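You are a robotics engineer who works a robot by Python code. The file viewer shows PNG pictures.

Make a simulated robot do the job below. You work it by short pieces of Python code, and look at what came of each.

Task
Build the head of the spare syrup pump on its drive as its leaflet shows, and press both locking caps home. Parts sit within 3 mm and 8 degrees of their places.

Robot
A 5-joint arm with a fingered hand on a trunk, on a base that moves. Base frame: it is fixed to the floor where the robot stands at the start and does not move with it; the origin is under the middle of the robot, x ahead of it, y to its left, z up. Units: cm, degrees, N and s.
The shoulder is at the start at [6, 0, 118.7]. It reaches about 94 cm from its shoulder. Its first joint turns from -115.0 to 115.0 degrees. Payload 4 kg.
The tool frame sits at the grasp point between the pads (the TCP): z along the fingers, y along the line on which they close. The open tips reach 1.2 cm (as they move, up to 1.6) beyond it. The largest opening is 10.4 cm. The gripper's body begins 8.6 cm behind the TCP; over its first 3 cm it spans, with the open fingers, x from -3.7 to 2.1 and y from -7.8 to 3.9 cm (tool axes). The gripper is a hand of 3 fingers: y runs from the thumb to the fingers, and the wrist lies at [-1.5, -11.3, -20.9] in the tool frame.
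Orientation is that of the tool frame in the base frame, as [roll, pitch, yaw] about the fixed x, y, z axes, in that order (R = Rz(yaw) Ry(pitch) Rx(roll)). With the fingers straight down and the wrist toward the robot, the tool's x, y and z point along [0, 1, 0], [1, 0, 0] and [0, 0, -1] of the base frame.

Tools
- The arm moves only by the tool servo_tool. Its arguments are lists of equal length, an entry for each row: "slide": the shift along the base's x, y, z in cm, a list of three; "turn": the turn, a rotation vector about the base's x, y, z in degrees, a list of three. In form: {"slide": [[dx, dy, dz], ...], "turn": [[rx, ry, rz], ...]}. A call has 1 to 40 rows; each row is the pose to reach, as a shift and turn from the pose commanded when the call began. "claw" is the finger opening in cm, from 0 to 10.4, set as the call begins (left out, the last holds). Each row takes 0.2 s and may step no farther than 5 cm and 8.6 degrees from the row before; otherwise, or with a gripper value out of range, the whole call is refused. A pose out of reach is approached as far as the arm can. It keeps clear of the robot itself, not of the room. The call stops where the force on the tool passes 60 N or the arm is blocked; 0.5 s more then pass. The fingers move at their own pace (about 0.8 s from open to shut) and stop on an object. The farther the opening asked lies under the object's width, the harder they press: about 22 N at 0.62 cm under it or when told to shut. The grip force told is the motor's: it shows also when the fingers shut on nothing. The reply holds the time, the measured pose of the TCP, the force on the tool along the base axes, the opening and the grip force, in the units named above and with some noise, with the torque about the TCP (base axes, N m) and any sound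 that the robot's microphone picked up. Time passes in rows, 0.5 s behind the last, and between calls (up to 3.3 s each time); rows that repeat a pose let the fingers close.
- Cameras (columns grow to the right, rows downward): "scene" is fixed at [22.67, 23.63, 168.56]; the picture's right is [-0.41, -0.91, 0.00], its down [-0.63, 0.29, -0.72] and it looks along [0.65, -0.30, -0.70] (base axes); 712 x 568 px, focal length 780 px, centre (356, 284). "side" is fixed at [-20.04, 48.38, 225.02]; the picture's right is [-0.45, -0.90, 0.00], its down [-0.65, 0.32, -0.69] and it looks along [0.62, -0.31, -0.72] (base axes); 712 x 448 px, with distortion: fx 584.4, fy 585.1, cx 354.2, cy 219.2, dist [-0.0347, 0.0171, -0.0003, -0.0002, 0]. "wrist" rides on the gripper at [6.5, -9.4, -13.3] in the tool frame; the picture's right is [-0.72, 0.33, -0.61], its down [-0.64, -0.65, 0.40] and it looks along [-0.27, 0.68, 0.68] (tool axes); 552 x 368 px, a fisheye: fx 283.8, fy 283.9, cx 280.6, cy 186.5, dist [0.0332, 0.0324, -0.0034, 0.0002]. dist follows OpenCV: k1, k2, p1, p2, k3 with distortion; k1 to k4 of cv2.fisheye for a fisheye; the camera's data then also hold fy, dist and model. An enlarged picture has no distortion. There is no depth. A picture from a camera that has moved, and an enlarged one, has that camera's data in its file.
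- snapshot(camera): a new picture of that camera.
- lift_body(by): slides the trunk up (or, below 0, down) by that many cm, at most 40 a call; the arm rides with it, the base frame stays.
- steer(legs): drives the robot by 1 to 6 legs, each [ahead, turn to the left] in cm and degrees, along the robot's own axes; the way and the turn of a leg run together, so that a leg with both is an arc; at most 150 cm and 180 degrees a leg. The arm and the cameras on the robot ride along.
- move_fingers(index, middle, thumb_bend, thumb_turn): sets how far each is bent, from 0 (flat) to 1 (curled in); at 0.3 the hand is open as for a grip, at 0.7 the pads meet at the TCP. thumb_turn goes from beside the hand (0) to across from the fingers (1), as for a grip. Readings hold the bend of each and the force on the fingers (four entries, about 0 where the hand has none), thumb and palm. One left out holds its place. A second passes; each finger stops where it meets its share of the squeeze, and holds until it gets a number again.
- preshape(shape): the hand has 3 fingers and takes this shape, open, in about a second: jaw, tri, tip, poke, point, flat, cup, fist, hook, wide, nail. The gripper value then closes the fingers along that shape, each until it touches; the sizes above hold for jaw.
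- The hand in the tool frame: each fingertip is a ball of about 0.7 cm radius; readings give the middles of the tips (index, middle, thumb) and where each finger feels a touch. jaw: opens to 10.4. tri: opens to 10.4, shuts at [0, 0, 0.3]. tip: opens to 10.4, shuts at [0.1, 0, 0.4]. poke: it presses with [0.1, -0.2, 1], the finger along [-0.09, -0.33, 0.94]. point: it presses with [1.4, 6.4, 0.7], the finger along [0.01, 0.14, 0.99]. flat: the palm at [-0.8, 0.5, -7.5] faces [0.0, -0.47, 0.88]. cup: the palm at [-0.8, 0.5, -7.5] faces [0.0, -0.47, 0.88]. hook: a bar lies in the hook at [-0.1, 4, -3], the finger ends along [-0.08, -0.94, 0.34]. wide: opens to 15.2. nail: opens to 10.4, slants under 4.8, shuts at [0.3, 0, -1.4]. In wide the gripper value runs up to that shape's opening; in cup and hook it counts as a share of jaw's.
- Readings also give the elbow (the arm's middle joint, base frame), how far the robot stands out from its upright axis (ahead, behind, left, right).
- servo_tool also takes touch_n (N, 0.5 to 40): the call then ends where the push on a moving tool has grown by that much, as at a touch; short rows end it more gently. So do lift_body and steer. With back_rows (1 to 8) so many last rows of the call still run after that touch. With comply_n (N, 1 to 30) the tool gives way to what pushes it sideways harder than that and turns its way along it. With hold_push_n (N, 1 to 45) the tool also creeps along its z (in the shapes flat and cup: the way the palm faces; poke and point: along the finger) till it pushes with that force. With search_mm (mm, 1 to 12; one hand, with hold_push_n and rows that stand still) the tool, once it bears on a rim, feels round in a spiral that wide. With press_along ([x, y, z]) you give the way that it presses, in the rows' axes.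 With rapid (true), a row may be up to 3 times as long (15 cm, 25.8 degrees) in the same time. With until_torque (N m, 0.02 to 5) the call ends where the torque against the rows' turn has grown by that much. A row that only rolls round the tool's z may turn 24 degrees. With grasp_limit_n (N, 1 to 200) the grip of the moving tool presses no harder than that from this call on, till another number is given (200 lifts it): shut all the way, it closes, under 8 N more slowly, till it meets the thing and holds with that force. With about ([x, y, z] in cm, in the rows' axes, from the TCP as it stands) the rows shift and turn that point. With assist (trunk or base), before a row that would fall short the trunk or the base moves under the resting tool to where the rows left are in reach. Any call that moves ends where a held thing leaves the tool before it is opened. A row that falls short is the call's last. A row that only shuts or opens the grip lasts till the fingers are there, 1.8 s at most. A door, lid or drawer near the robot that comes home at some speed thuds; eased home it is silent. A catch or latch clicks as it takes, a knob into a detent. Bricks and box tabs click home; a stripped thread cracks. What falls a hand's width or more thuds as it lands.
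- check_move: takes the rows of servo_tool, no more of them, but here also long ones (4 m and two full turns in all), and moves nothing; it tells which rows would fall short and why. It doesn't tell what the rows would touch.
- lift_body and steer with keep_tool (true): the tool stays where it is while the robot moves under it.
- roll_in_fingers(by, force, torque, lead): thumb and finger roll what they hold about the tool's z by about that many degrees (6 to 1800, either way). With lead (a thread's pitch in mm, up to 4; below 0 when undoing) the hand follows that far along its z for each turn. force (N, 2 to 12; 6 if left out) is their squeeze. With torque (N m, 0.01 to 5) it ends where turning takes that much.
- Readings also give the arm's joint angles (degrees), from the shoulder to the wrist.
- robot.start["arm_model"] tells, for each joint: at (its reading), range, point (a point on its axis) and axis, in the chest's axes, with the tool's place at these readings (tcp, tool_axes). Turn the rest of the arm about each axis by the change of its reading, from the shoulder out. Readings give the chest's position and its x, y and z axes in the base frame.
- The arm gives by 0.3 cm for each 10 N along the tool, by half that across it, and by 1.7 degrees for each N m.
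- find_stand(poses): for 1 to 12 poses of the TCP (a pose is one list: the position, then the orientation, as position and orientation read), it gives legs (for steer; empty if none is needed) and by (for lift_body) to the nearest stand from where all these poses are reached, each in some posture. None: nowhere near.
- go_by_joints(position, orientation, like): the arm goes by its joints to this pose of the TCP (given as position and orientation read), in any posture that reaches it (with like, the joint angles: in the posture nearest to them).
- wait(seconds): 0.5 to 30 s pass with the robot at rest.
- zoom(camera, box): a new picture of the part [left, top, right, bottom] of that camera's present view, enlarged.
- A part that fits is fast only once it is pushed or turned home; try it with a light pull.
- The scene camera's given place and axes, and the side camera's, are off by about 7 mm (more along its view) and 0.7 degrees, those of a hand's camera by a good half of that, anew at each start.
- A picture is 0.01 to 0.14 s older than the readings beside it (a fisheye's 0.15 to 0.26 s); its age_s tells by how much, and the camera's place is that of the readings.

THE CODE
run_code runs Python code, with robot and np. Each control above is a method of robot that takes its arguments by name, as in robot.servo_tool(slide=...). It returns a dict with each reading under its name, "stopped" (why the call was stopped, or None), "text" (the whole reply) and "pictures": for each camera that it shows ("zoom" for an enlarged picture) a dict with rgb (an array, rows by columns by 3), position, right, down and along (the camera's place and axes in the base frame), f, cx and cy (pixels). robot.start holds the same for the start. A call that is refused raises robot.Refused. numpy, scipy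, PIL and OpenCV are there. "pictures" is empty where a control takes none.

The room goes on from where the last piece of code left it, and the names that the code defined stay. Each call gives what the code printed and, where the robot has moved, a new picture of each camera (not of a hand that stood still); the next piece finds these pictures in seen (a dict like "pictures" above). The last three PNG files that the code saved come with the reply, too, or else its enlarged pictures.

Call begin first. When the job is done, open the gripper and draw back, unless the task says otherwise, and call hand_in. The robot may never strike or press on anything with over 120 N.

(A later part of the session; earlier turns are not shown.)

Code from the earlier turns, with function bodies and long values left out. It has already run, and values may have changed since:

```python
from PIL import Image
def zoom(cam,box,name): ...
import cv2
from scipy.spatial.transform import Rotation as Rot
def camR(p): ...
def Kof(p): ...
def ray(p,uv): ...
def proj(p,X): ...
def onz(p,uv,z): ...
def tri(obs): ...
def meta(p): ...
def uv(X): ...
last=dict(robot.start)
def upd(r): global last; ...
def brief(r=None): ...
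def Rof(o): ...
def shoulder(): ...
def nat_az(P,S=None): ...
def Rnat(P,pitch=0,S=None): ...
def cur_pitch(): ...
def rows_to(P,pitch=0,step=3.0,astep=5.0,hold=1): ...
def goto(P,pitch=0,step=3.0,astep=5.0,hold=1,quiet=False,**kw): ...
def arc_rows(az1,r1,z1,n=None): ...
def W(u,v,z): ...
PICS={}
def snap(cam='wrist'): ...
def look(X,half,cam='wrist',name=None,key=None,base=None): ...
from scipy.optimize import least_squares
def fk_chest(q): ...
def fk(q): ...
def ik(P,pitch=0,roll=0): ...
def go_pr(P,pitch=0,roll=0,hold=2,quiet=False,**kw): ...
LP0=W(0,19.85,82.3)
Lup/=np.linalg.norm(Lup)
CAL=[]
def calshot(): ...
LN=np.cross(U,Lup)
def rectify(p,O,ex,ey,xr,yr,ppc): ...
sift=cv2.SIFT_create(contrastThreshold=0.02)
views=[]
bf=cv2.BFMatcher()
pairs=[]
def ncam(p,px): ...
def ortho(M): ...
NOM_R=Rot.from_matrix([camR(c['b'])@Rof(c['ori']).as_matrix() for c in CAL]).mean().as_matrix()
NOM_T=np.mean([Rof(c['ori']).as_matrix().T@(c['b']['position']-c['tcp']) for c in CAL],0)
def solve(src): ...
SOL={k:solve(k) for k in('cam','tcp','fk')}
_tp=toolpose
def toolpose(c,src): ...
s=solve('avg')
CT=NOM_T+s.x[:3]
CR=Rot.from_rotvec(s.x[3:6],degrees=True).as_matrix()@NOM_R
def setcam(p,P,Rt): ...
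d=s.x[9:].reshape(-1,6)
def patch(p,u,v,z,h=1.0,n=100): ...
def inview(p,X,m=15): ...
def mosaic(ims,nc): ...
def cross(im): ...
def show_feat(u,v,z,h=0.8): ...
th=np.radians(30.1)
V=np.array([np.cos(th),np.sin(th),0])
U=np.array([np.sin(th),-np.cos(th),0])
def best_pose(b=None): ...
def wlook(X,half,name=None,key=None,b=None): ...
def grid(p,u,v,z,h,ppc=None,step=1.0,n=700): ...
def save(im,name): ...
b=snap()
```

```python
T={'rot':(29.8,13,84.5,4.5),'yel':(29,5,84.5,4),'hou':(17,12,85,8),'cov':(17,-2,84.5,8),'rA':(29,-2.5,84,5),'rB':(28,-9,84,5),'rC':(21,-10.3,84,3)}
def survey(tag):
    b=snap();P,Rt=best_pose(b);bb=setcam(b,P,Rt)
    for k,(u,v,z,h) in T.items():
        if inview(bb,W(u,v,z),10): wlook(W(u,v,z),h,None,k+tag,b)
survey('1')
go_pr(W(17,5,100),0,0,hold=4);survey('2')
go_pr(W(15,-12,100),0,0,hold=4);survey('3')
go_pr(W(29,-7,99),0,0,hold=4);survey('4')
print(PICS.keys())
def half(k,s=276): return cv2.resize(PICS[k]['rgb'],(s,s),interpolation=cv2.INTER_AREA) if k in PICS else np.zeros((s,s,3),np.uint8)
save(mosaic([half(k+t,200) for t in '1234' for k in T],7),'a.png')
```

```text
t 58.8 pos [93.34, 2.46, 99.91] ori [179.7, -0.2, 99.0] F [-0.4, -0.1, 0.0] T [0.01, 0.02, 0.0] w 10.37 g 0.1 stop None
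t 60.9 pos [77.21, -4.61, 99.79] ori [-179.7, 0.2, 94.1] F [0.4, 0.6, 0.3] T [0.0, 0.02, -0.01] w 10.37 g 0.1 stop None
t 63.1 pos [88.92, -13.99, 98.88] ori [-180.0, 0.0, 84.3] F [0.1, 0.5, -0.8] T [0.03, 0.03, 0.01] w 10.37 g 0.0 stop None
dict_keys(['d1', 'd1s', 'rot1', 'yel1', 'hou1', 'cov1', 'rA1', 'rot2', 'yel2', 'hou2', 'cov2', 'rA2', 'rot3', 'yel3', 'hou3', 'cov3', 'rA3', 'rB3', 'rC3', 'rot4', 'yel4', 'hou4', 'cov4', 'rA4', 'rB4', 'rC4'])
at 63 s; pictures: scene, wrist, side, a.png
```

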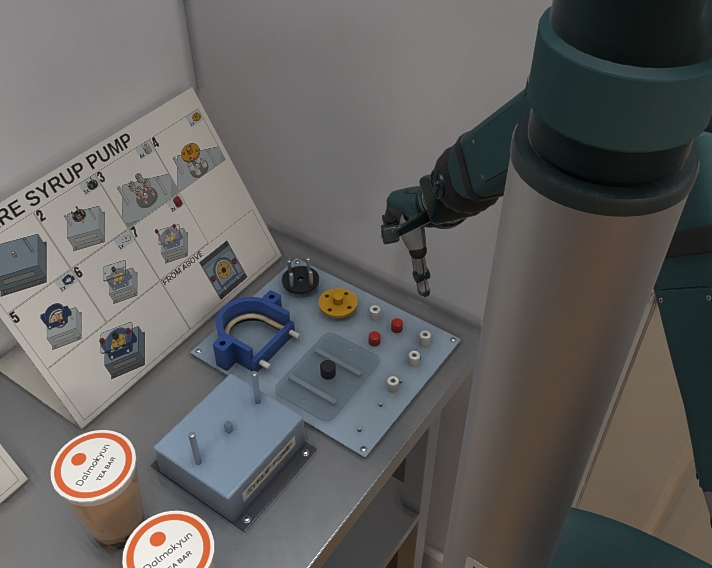

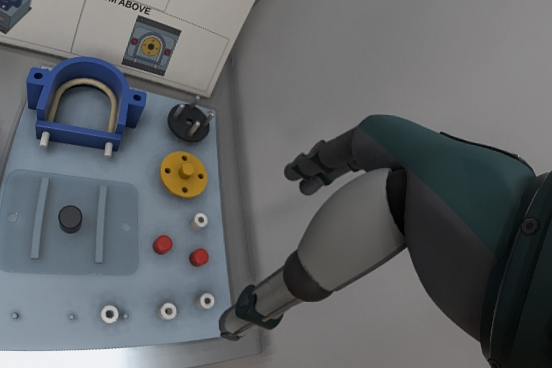

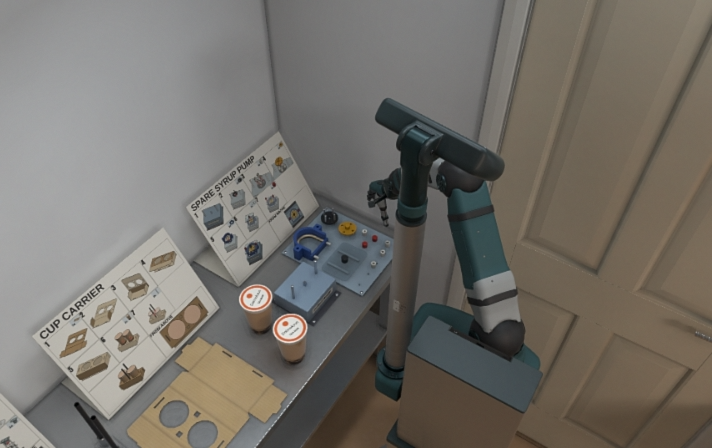

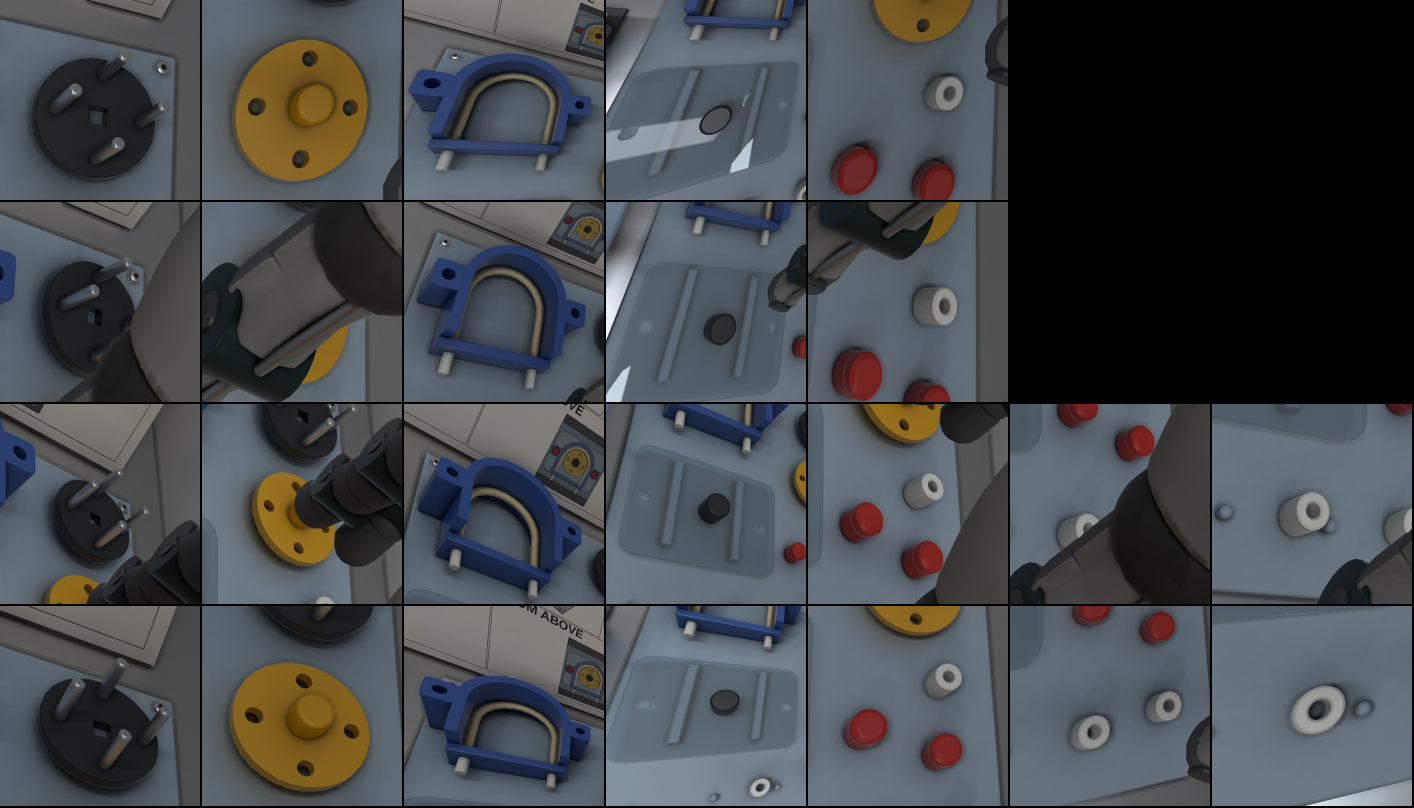

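```python
def mo(k,t,x,y):
    c=list(T).index(k);r='1234'.index(t)
    return (PICS[k+t],((x-202*c+0.5)*2.76-0.5,(y-202*r+0.5)*2.76-0.5))
def TR(nm,obs):
    X,e=tri(obs);print(nm,uv(X),e);return X
TR('pinL',[(PICS['rot1'],(210,247)),mo('rot','2',94,291),mo('rot','3',102,488),mo('rot','4',79,684)])
TR('pinB',[(PICS['rot1'],(343,154)),mo('rot','2',127,262),mo('rot','3',120,474),mo('rot','4',124,662)])
TR('pinR',[(PICS['rot1'],(452,292)),mo('rot','3',146,510),mo('rot','4',165,707)])
TR('pinF',[(PICS['rot1'],(326,395)),mo('rot','3',128,527),mo('rot','4',126,734)])
TR('rot hole',[(PICS['rot1'],(270,319)),mo('rot','2',95,316),mo('rot','3',95,519),mo('rot','4',102,730)])
TR('yel knob',[(PICS['yel1'],(317,284)),mo('yel','4',314,708)])
TR('yel hL',[(PICS['yel1'],(151,294)),mo('yel','3',271,508),mo('yel','4',253,715)])
TR('yel hF',[(PICS['yel1'],(272,438)),mo('yel','3',297,548),mo('yel','4',305,768)])
TR('yel hB',[(PICS['yel1'],(298,160)),mo('yel','3',294,486),mo('yel','4',303,681)])
TR('yel hR',[(PICS['yel1'],(409,297)),mo('yel','4',347,732)])
TR('hou L',[(PICS['hou1'],(77,229)),mo('hou','2',448,273),mo('hou','3',451,471),mo('hou','4',439,688)])
TR('hou R',[(PICS['hou1'],(485,289)),mo('hou','2',575,312),mo('hou','3',571,530),mo('hou','4',580,732)])
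TR('cov knob',[mo('cov','1',716,120),mo('cov','2',723,329),mo('cov','3',717,504),mo('cov','4',724,699)])
TR('cov hL',[mo('cov','1',628,132),mo('cov','2',645,327),mo('cov','3',644,496),mo('cov','4',637,706)])
TR('cov hR',[mo('cov','1',783,104),mo('cov','2',772,327),mo('cov','3',759,528),mo('cov','4',785,715)])
TR('roll1',[mo('rA','1',947,93),mo('rA','2',944,306),mo('rA','3',932,486),mo('rA','4',948,676)])
TR('cap2',[mo('rA','1',856,169),mo('rA','2',863,376),mo('rA','3',868,518),mo('rA','4',868,725)])
TR('cap1',[mo('rA','1',937,182),mo('rA','3',929,556),mo('rA','4',945,748)])
TR('roll4',[mo('rC','3',1312,510),mo('rC','4',1319,709)])
for k,a in (('roll3',(1093,731)),('roll2',(1167,705))): print(k,uv(onz(*mo('rB','4',*a),84.7)))
print('tray screw',uv(tri([(PICS['rot1'],(451,186)),mo('rot','2',135,276),mo('rot','4',160,708)])[0]))
save(np.hstack([grid(PICS['rot1'],30,13,84.0,3.5,n=600),grid(PICS['rot4'],30,13,84.0,3.5,n=600)]),'a.png')
save(np.hstack([grid(PICS['hou1'],17,12,86.3,7.5,n=600),grid(PICS['hou2'],17,12,86.3,7.5,n=600)]),'b.png')
```

```text
pinL [27.731 12.07  86.808] [0.158 0.11  0.334 0.087]
pinB [29.864 14.37  86.556] [0.097 0.074 0.132 0.107]
pinR [31.736 12.157 86.796] [0.037 0.105 0.138]
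pinF [29.726  9.919 86.893] [0.159 0.218 0.062]
rot hole [29.751 12.173 84.099] [0.069 0.124 0.056 0.022]
yel knob [28.962  4.461 85.458] [0.03 0.03]
yel hL [27.01   4.426 83.982] [0.073 0.147 0.076]
yel hF [29.104  2.428 83.821] [0.023 0.03  0.048]
yel hB [29.106  6.667 83.785] [0.048 0.066 0.045]
yel hR [31.122  4.486 83.855] [0.067 0.067]
hou L [11.053 11.222 86.882] [0.055 0.093 0.096 0.059]
hou R [22.074 11.45  86.796] [0.053 0.152 0.071 0.109]
cov knob [17.15  -2.434 85.442] [0.057 0.144 0.146 0.075]
cov hL [11.67  -2.592 83.595] [0.054 0.207 0.051 0.226]
cov hR [22.965 -2.399 82.497] [0.152 0.347 0.395 0.694]
roll1 [30.757 -1.1   84.255] [0.1   0.133 0.076 0.016]
cap2 [26.534 -3.864 83.886] [0.068 0.091 0.062 0.028]
cap1 [30.657 -5.089 83.725] [0.015 0.038 0.024]
roll4 [ 20.968 -10.711  84.029] [0.001 0.001]
roll3 [ 26.335 -10.647  84.7  ]
roll2 [30.426 -9.908 84.7  ]
tray screw [33.688 16.009 82.745]
at 63 s; pictures: a.png, b.png
```

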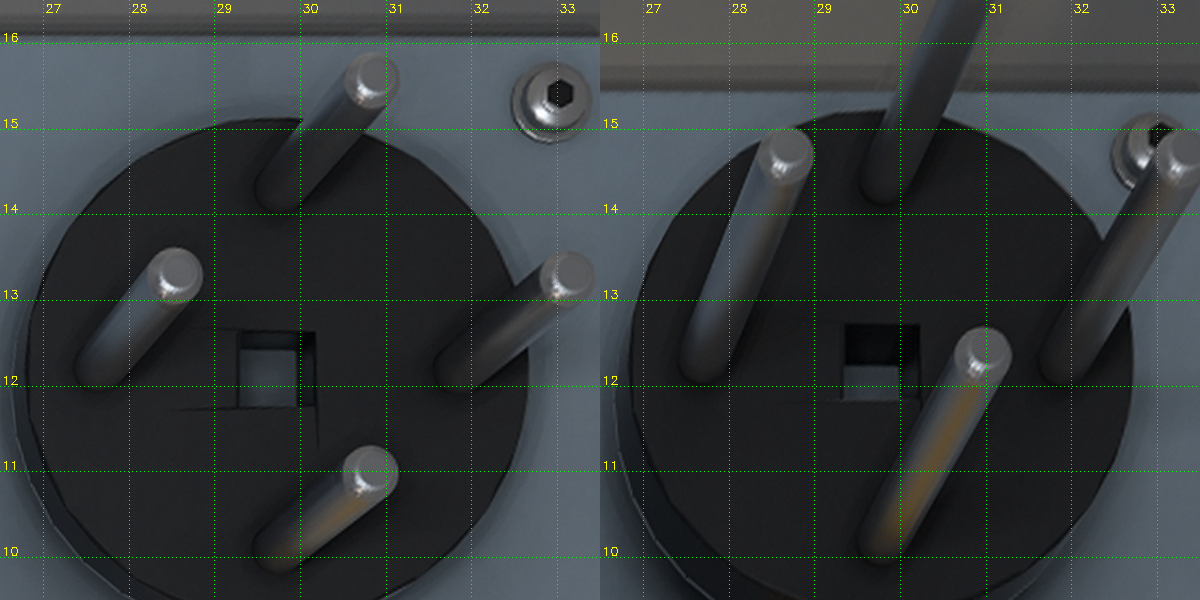

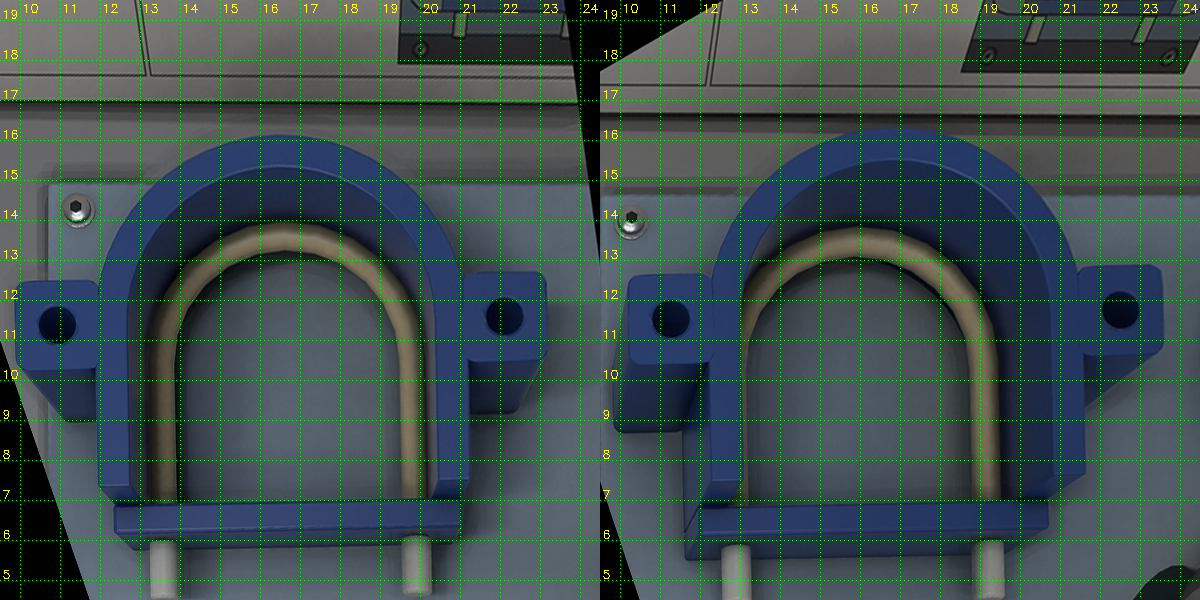

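```python
go_pr(W(15,-8,100),0,0)
def still(n=1,**kw):
    return upd(robot.servo_tool(slide=[[0,0,0]]*n,turn=[[0,0,0]]*n,**kw))
ims=[];ims2=[]
for shp in ['jaw','tri','tip','nail']:
    upd(robot.preshape(shape=shp))
    for c in [7.5,5.8,3.0,1.5]:
        r=still(4,claw=c);print(shp,c,r['gripper_width'],r['fingertips'],r['bend'])
        if c in(5.8,1.5):
            ims.append(cv2.resize(look(np.array(last['position'])+[0,0,2],6)['rgb'],(340,340),interpolation=cv2.INTER_AREA))
            q=look(np.array(last['position'])+[0,0,4],9,cam='scene')['rgb'];ims2.append(cv2.resize(q,(340,272),interpolation=cv2.INTER_AREA))
save(mosaic(ims,4),'a.png');save(mosaic(ims2,4),'b.png')
```

```text
t 64.8 pos [80.92, -2.56, 100.47] ori [-179.8, -0.1, 95.6] F [0.1, -0.1, 0.1] T [-0.07, -0.03, -0.03] w 10.37 g 0.1 stop None
jaw 7.5 7.48 [[0.62, 4.49, 0.43], [-1.08, 4.45, 0.37], [-0.01, -4.48, 0.32]] [0.41, 0.41, 0.42, 0.99]
jaw 5.8 5.82 [[0.57, 3.6, 0.42], [-1.2, 3.64, 0.35], [0.02, -3.66, 0.29]] [0.47, 0.48, 0.48, 1.0]
jaw 3.0 2.85 [[0.58, 2.05, 0.43], [-1.08, 2.17, 0.42], [-0.17, -2.33, 0.35]] [0.59, 0.59, 0.59, 1.0]
jaw 1.5 1.48 [[0.59, 1.53, 0.45], [-1.06, 1.51, 0.39], [-0.01, -1.56, 0.35]] [0.64, 0.64, 0.65, 1.0]
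tri 7.5 7.44 [[0.93, 4.43, 0.37], [-0.88, 4.53, 0.42], [-0.02, -4.49, 0.25]] [0.41, 0.41, 0.42, 0.99]
tri 5.8 5.82 [[0.87, 3.54, 0.42], [-0.91, 3.74, 0.44], [0.0, -3.78, 0.28]] [0.48, 0.47, 0.48, 0.99]
tri 3.0 3.02 [[0.96, 2.2, 0.38], [-0.9, 2.15, 0.4], [0.03, -2.23, 0.3]] [0.58, 0.58, 0.58, 1.0]
tri 1.5 1.35 [[0.95, 1.55, 0.41], [-0.88, 1.44, 0.41], [0.02, -1.6, 0.32]] [0.64, 0.64, 0.65, 1.0]
tip 7.5 7.42 [[-0.1, 4.42, 0.43], [-0.89, -0.35, -4.7], [-0.06, -4.69, 0.31]] [0.41, 0.93, 0.41, 1.0]
tip 5.8 5.73 [[0.0, 3.54, 0.38], [-0.89, -0.35, -4.7], [0.05, -3.67, 0.33]] [0.47, 0.93, 0.48, 1.0]
tip 3.0 2.91 [[-0.01, 2.22, 0.32], [-0.89, -0.35, -4.7], [-0.05, -2.2, 0.23]] [0.58, 0.93, 0.59, 1.0]
tip 1.5 1.48 [[0.04, 1.51, 0.36], [-0.89, -0.35, -4.7], [0.01, -1.48, 0.35]] [0.63, 0.93, 0.64, 1.0]
nail 7.5 7.49 [[0.02, 4.53, 0.36], [-0.89, -0.35, -4.7], [0.07, -4.52, 0.3]] [0.41, 0.93, 0.4, 1.0]
nail 5.8 5.79 [[0.02, 3.54, -0.71], [-0.89, -0.35, -4.7], [-0.03, -3.75, -0.7]] [0.52, 0.93, 0.38, 1.0]
nail 3.0 3.01 [[0.18, 2.09, -1.41], [-0.89, -0.35, -4.7], [0.19, -2.31, -1.48]] [0.7, 0.93, 0.5, 1.0]
nail 1.5 1.56 [[0.3, 1.5, -1.44], [-0.89, -0.35, -4.7], [0.37, -1.56, -1.53]] [0.73, 0.93, 0.5, 1.0]
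at 93 s; pictures: scene, wrist, side, a.png, b.png
```

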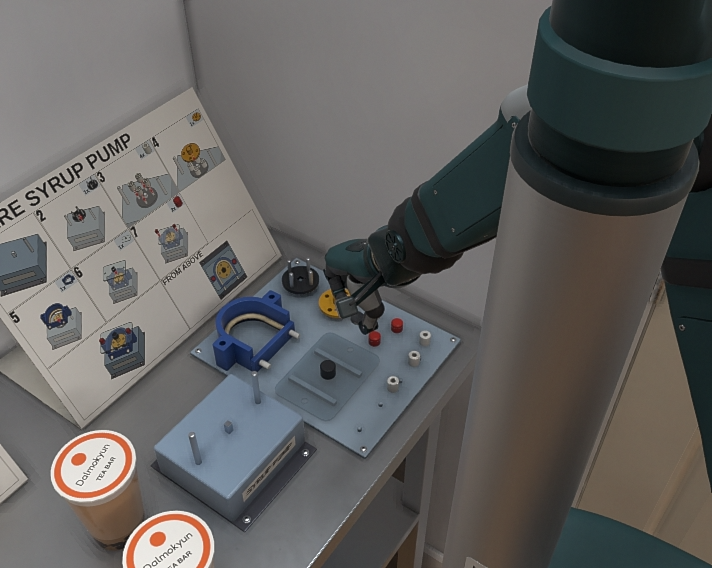

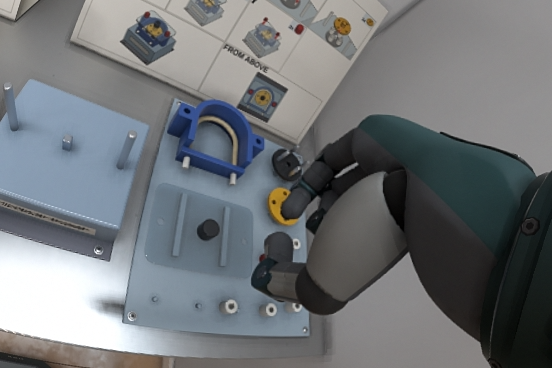

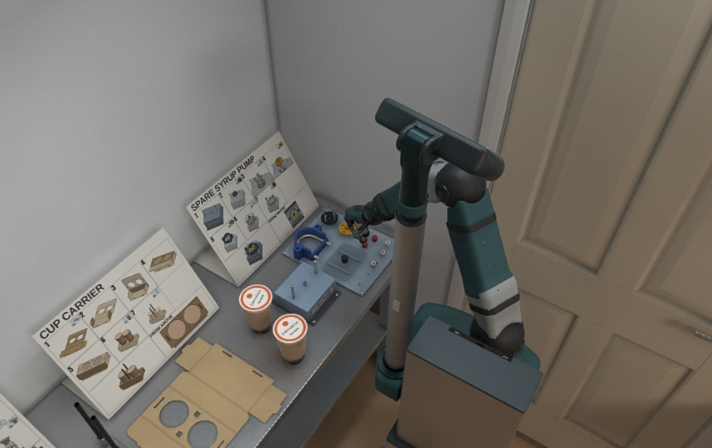

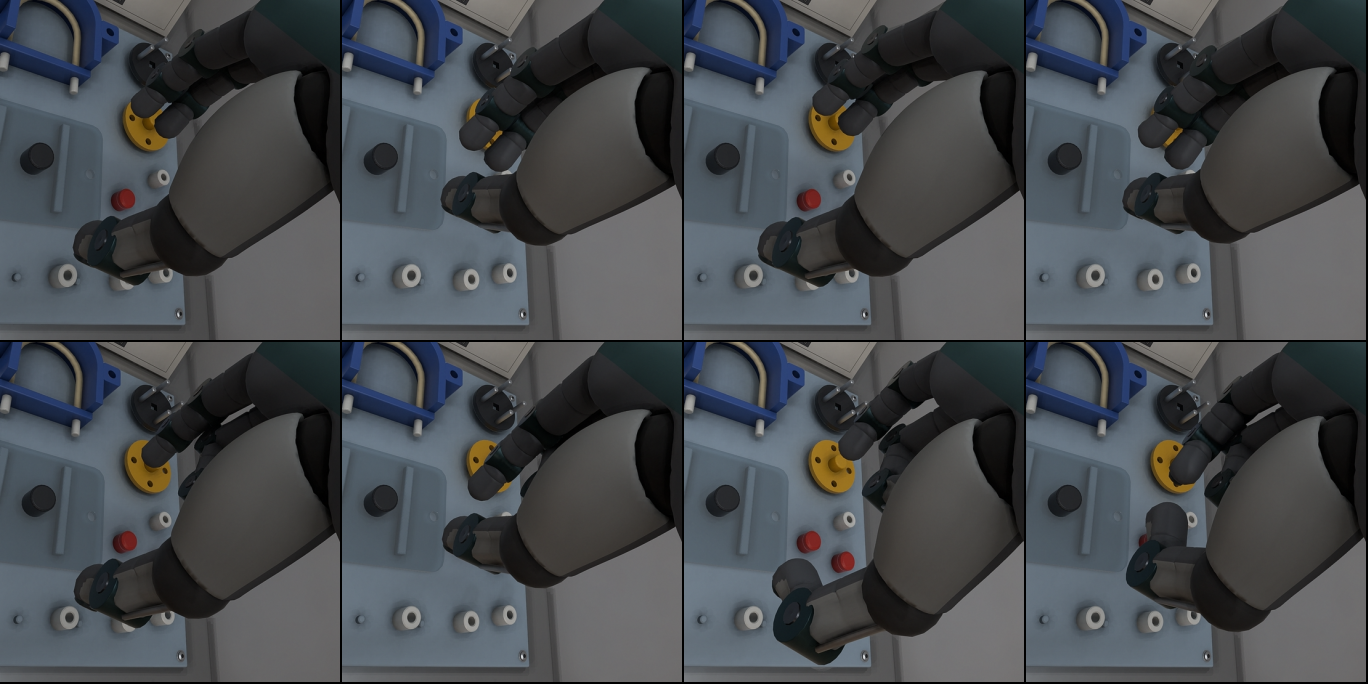

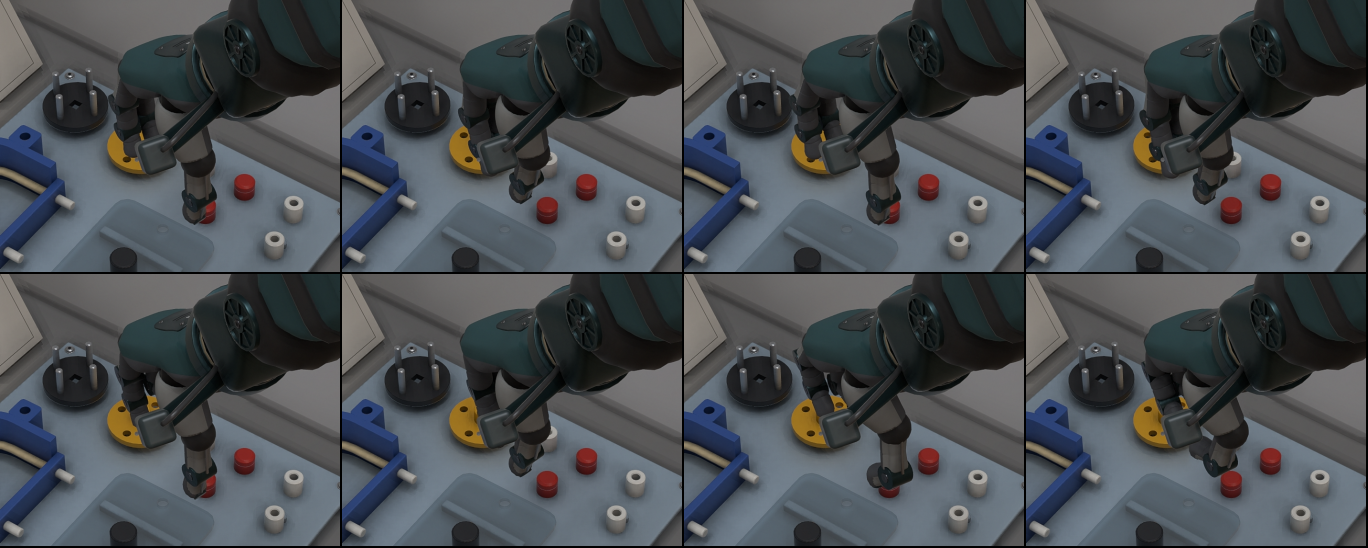

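```python
def tips_avg(n=5):
    return np.mean([upd(robot.wait(seconds=0.5))['fingertips'] for i in range(n)],0)
def poly(im,p,X,col=(0,255,0),closed=True,dots=True):
    u=proj(p,X).reshape(-1,2)
    if dots:
        for a in u:
            x,y=int(round(a[0])),int(round(a[1]))
            if 0<=x<im.shape[1] and 0<=y<im.shape[0]: im[y:y+2,x:x+1]=col
    else: cv2.polylines(im,[np.round(u*16).astype(np.int32)],closed,col,1,cv2.LINE_AA,4)
def circ(C,r,N=(0,0,1),n=60):
    N=np.array(N,float);N/=np.linalg.norm(N);a=np.cross(N,[1,0,0.01]);a/=np.linalg.norm(a);b=np.cross(N,a);t=np.linspace(0,2*np.pi,n,endpoint=False)
    return C+r*(np.outer(np.cos(t),a)+np.outer(np.sin(t),b))
def bright(im,g=0.6): return (255*(im/255.)**g).astype(np.uint8)
ims=[]
for shp,c in [('nail',3.0),('tri',5.0)]:
    upd(robot.preshape(shape=shp));still(4,claw=c);tp=tips_avg(4)
    p=wlook(np.array(last['position'])+[0,0,0.5],4.5);im=bright(p['rgb'])
    for t in tp:
        X=p['P']+p['Rt']@t;poly(im,p,circ(X,0.7,X-p['position']))
    ims.append(im);print(tp)
save(np.hstack(ims),'a.png')
```

```text
[[ 0.17  2.18 -1.39]
 [-0.89 -0.35 -4.7 ]
 [ 0.21 -2.36 -1.54]]
[[ 0.87  3.19  0.47]
 [-0.85  3.2   0.38]
 [-0.02 -3.32  0.27]]
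at 104 s; pictures: scene, wrist, side, a.png
```

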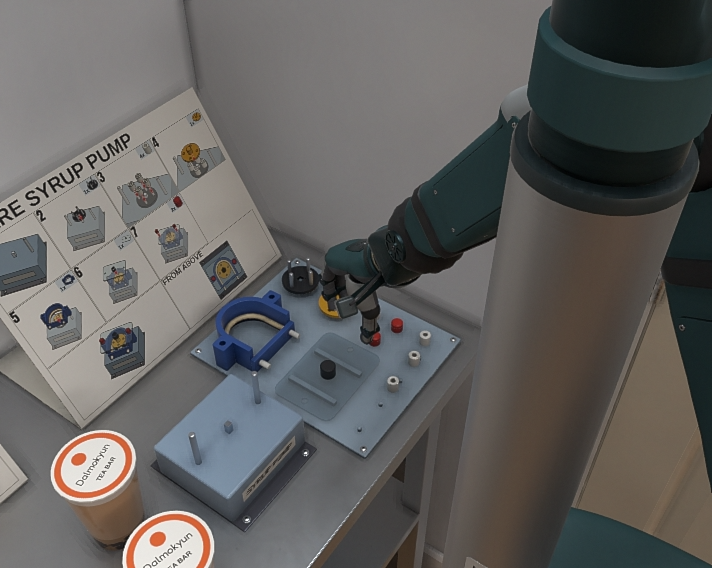

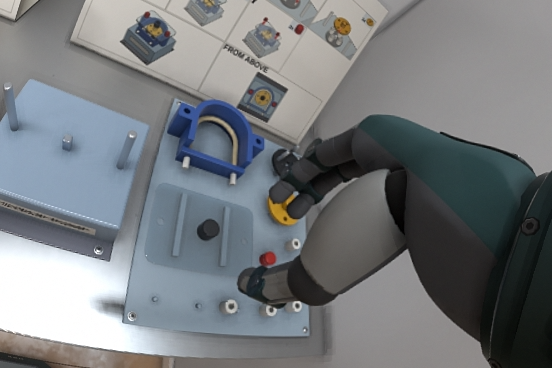

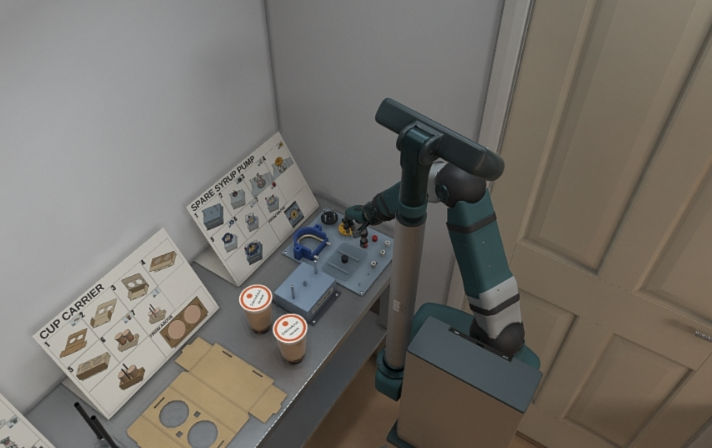

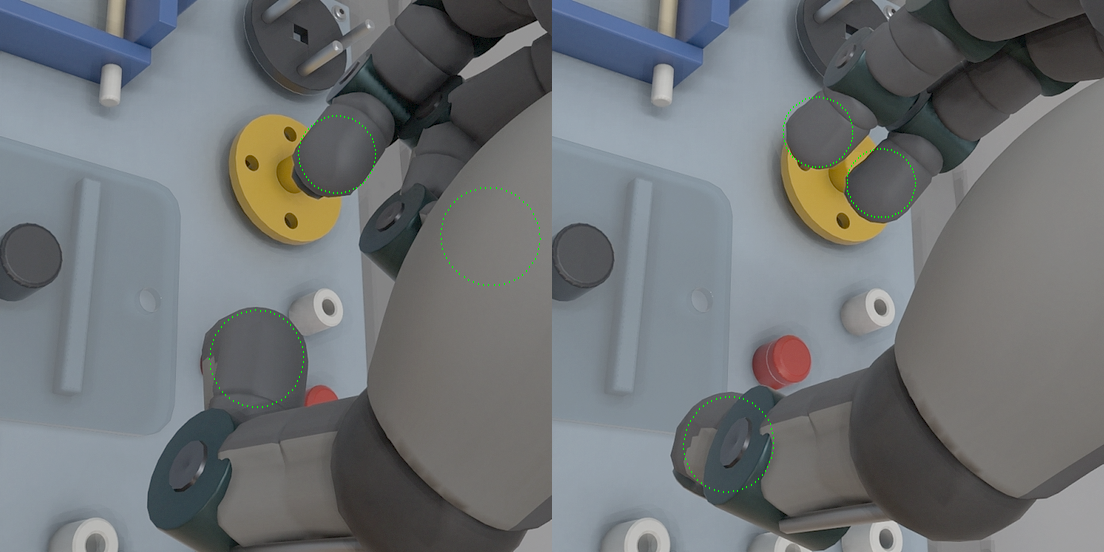

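```python
def azr(P): # azimuth to the right of the table's V axis
    return 30.1-nat_az(P)
go_pr(W(8,-2,102),0,0)
r=upd(robot.steer(legs=[[13,0]]));brief(r);print(r['robot x, y, heading'],uv(shoulder()),r['text'][-200:])
ROT=W(29.74,12.17,84.1);print(azr(ROT))
go_pr(W(29.74,12.17,93),0,0,hold=4,claw=7.6)
p=wlook(ROT,4.5,'a.png','rot5')
save(grid(p,29.74,12.17,84.1,3.5,n=700),'b.png');print(uv(p['P']),last['joint angles'])
```

```text
t 105.0 pos [82.72, 6.49, 101.46] ori [-179.9, 0.1, 104.9] F [0.7, 0.1, 0.0] T [0.02, 0.01, 0.02] w 5.0 g 0.1 stop None
t 106.1 pos [89.86, -5.63, 101.5] ori [-179.8, -0.2, 104.6] F [0.8, -0.6, -0.4] T [0.08, 0.03, -0.02] w 5.0 g 0.1 stop None
[31.8, -15.9, -59.2] [  8.496 -57.281 118.693] , heading: [31.8, -15.9, -59.2]
stands out: [28.6, 28.6, 61.7, 32.6]
chest position: [31.99, -16.45, 118.71]
chest axes: [[0.5101, -0.8601, -0.0029], [0.8601, 0.5101, -0.0002], [0.0017, -0.0024, 1.0]]
18.191194334938984
t 108.4 pos [105.55, -4.8, 93.02] ori [-179.9, 0.0, 102.0] F [0.7, -0.6, 0.4] T [0.01, 0.01, -0.02] w 7.34 g 0.1 stop None
[29.358 12.115 93.066] [-71.3, 59.0, 0.0, 69.0, 0.0, 15.3, -0.1]
at 108 s; pictures: scene, wrist, side, a.png, b.png
```

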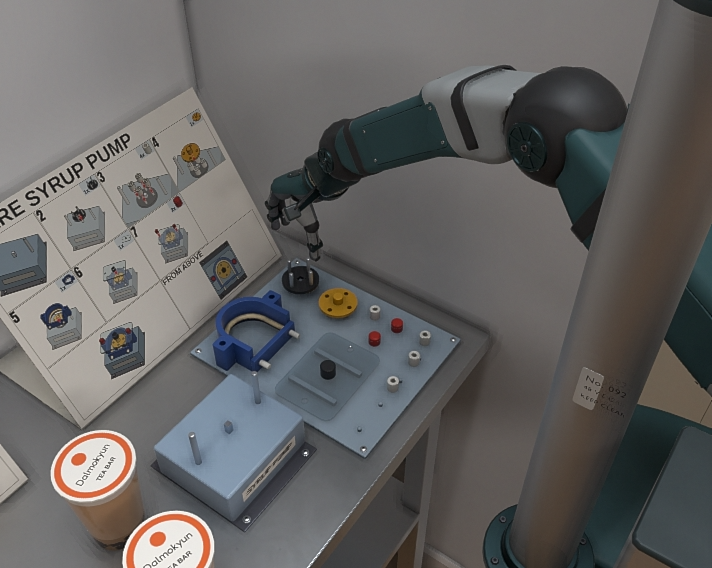

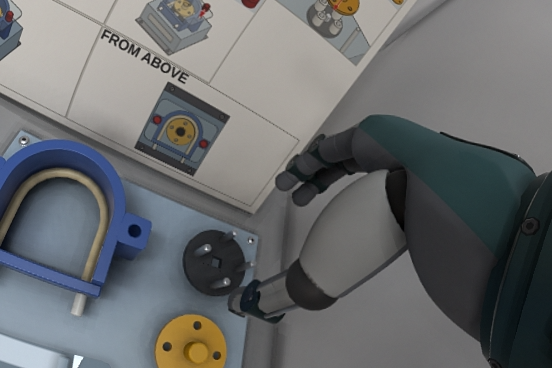

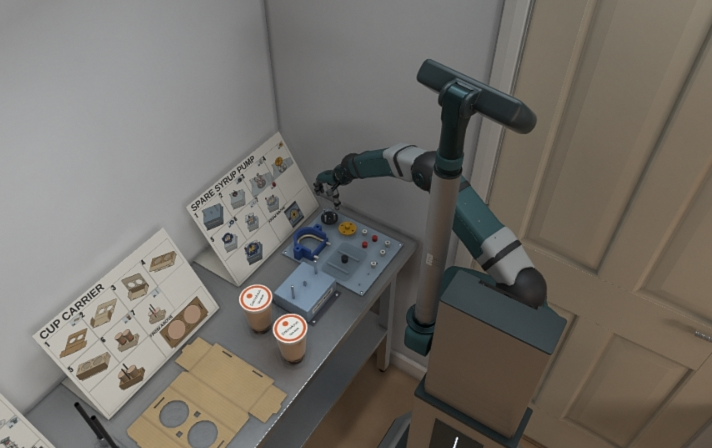

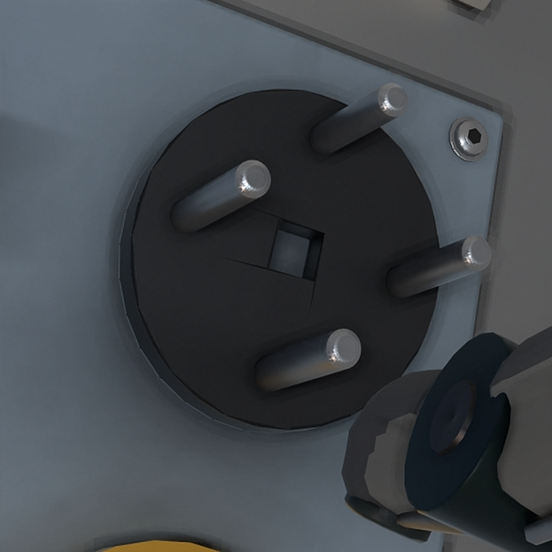

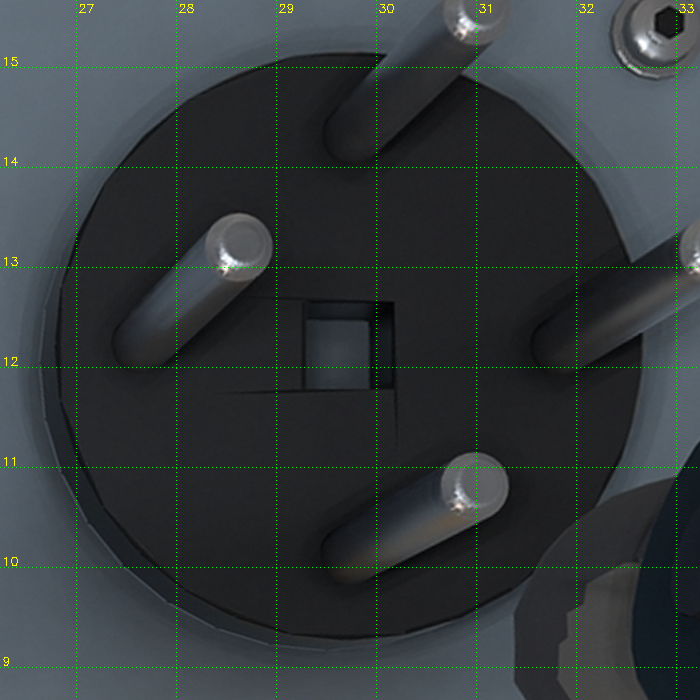

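```python
def rel_rows(d,step=1.0,hold=1):
    d=np.array(d,float);P0=np.array(last['position']);n=int(max(1,np.ceil(np.linalg.norm(d)/step)))
    sl=[(d*i/n).tolist() for i in range(1,n+1)];tu=[[0,0,float(nat_az(P0+np.array(s))-nat_az(P0))] for s in sl]
    return sl+[sl[-1]]*hold,tu+[tu[-1]]*hold
def rel(du=0,dv=0,dz=0,step=1.0,hold=2,quiet=False,**kw):
    sl,tu=rel_rows(du*U+dv*V+np.array([0,0,dz]),step,hold)
    r=upd(robot.servo_tool(slide=sl,turn=tu,**kw))
    if not quiet: rep(r)
    return r
def rep(r=None):
    r=r or last
    F=np.array(r['contact_force'])
    print('uvz',uv(np.array(r['position'])),'ori',r['orientation'],'Fuvz',np.array([F@U,F@V,F[2]]).round(1),'T',r['ft_torque'],'w',r['gripper_width'],'g',r['grasp_force'],'ff',r['finger forces'],'stop',r['stopped'])
    std=('time','position','orientation','contact_force','ft_torque','gripper_width','grasp_force','shape','bend','finger forces','fingertips','joint angles','elbow','joints allow','trunk travel','robot x','stands out','chest')
    for l in r['text'].split('\n'):
        if not l.startswith(std): print('    |',l)
rel(0.37,0.1,-4.5,claw=6.4,hold=3)
p=wlook(ROT,4.5,'a.png','rot6');im=grid(p,29.74,12.17,84.1,3.5,n=700);save(im,'b.png');print(uv(p['P']),tips_avg(3))
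```

```text
uvz [29.736 12.241 88.4  ] ori [-179.9, 0.2, 102.0] Fuvz [-1.   0.1  0.4] T [0.0, -0.01, -0.03] w 6.27 g 0.1 ff [0.1, 0.1, 0.0, 0.0, 0.0, 0.0] stop None
    | mean force: [0.02, -0.42, -0.18]
[29.816 12.281 88.508] [[ 0.93  3.91  0.4 ]
 [-0.95  3.94  0.47]
 [-0.05 -4.05  0.25]]
at 112 s; pictures: scene, wrist, side, a.png, b.png
```

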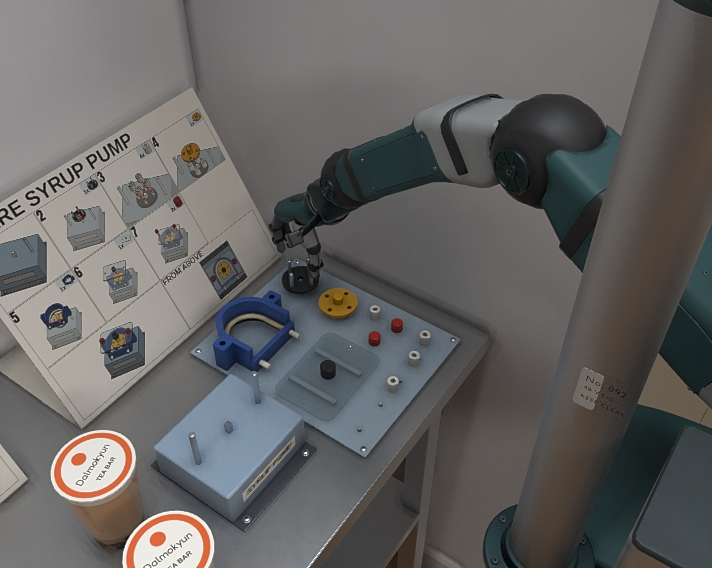

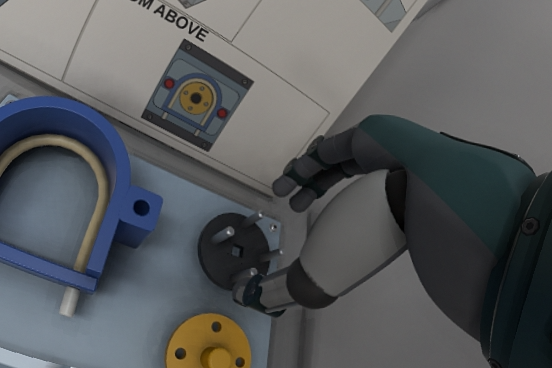

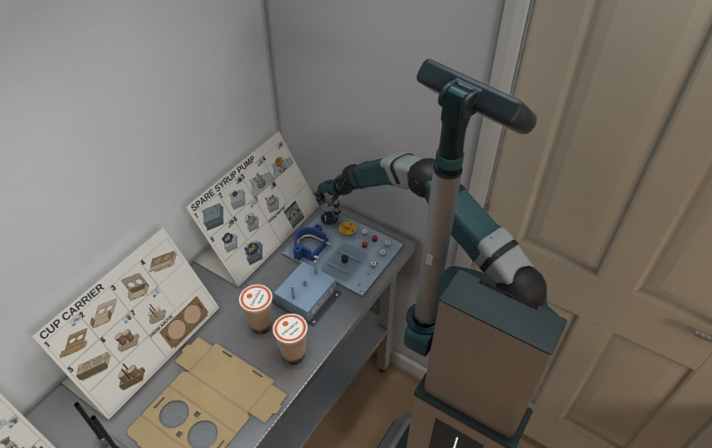

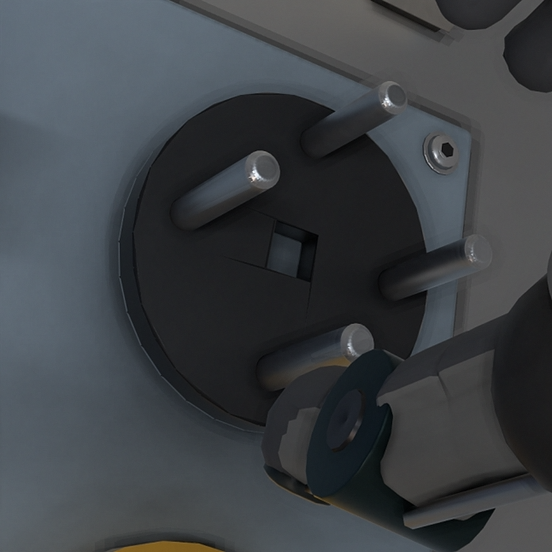

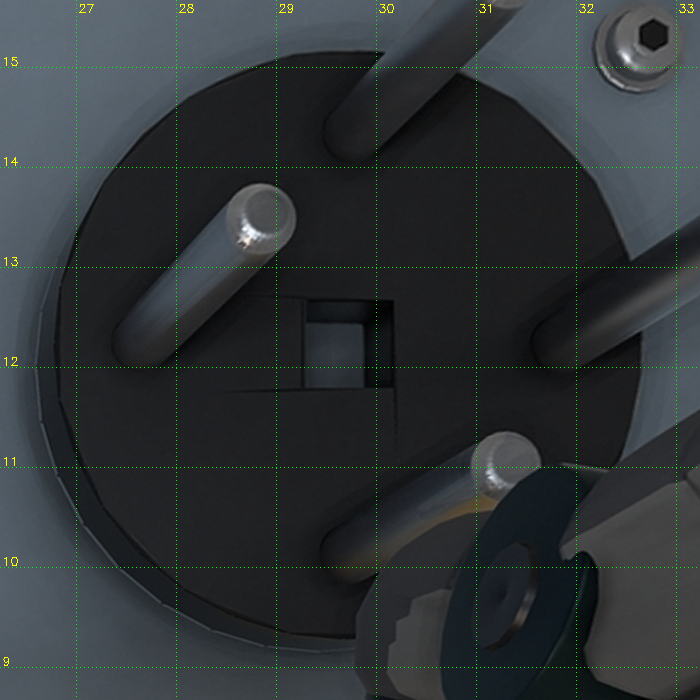

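```python
rel(-0.08,-0.03,-4.35,step=0.5,touch_n=3)
p=wlook(ROT,5,'a.png','rot7');print(uv(p['P']));z=look(ROT,6,cam='scene',name='b.png')
```

```text
uvz [29.743 12.272 84.17 ] ori [-179.9, 0.2, 102.0] Fuvz [-0.9  0.6  1. ] T [0.0, 0.0, 0.01] w 6.27 g 0.1 ff [0.1, 0.1, 0.0, 0.1, 0.1, 0.0] stop None
    | mean force: [0.17, 0.12, -0.34]
[29.805 12.223 84.206]
at 114 s; pictures: scene, wrist, side, a.png, b.png
```

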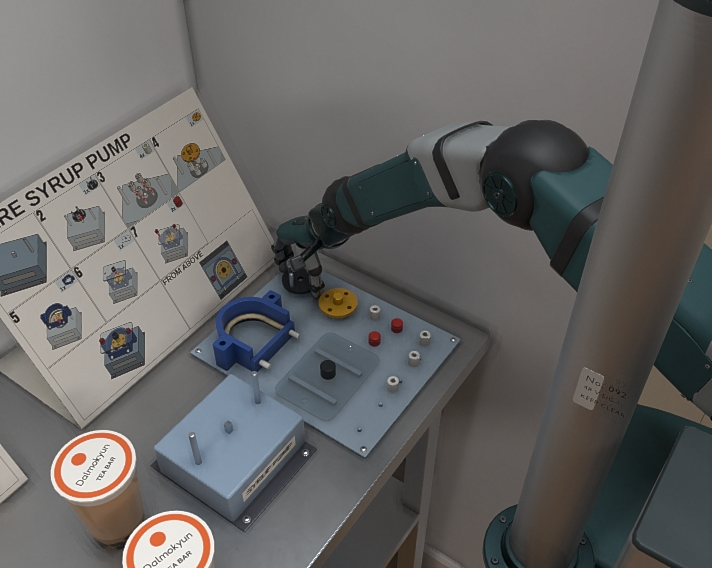

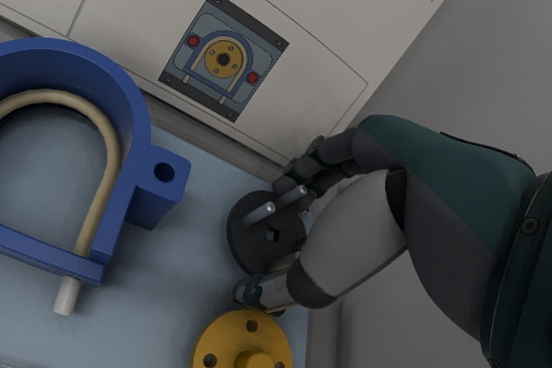

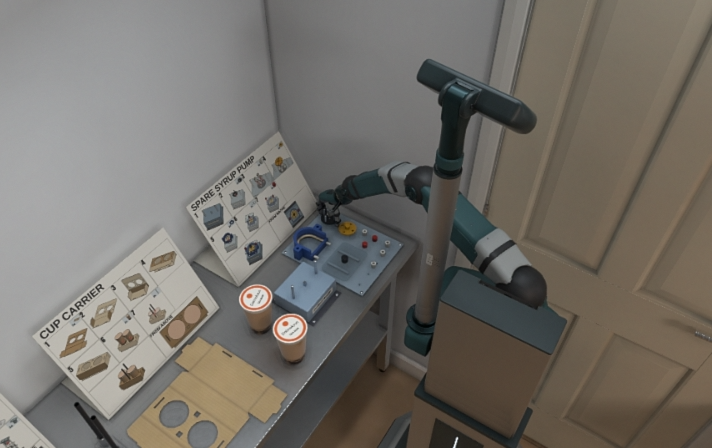

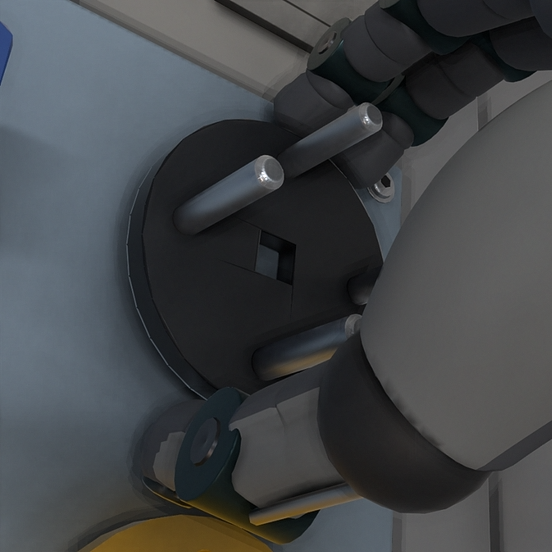

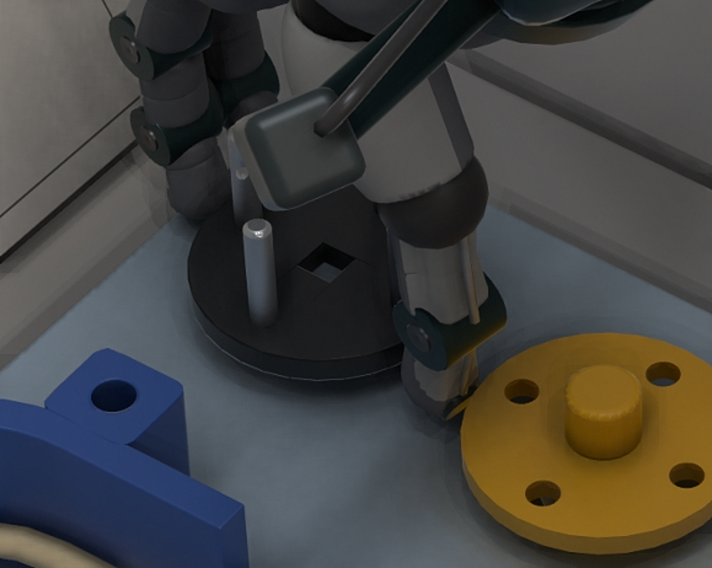

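```python
rel(-0.04,0,-0.15,touch_n=3)
r=still(5,claw=0,grasp_limit_n=7.5);rep();print(r['fingertips'])
p=wlook(ROT,5,'a.png','rot8');print(uv(p['P']));z=look(ROT,6,cam='scene',name='b.png')
```

```text
uvz [29.867 12.327 84.01 ] ori [-179.9, 0.2, 102.0] Fuvz [ 0.8 -0.1 -0.3] T [-0.05, 0.01, 0.01] w 6.27 g 0.2 ff [0.0, 0.0, 0.0, 0.1, 0.1, 0.1] stop None
    | mean force: [-0.45, -0.03, -0.43]
uvz [29.867 12.327 84.01 ] ori [-179.9, 0.2, 102.0] Fuvz [-0.7 -0.3  0.6] T [0.02, -0.04, 0.02] w 5.23 g 7.4 ff [3.8, 3.1, 0.0, 0.1, 7.1, 0.1] stop None
    | mean force: [0.05, 0.04, 0.13]
    | touch: [[0.81, 2.83, 0.37], [-0.72, 2.76, 0.35], [0.02, -2.94, 0.32]]
[[0.9, 3.38, 0.4], [-0.89, 3.33, 0.4], [0.04, -3.52, 0.25]]
[29.859 12.273 84.074]
at 117 s; pictures: scene, wrist, side, a.png, b.png
```

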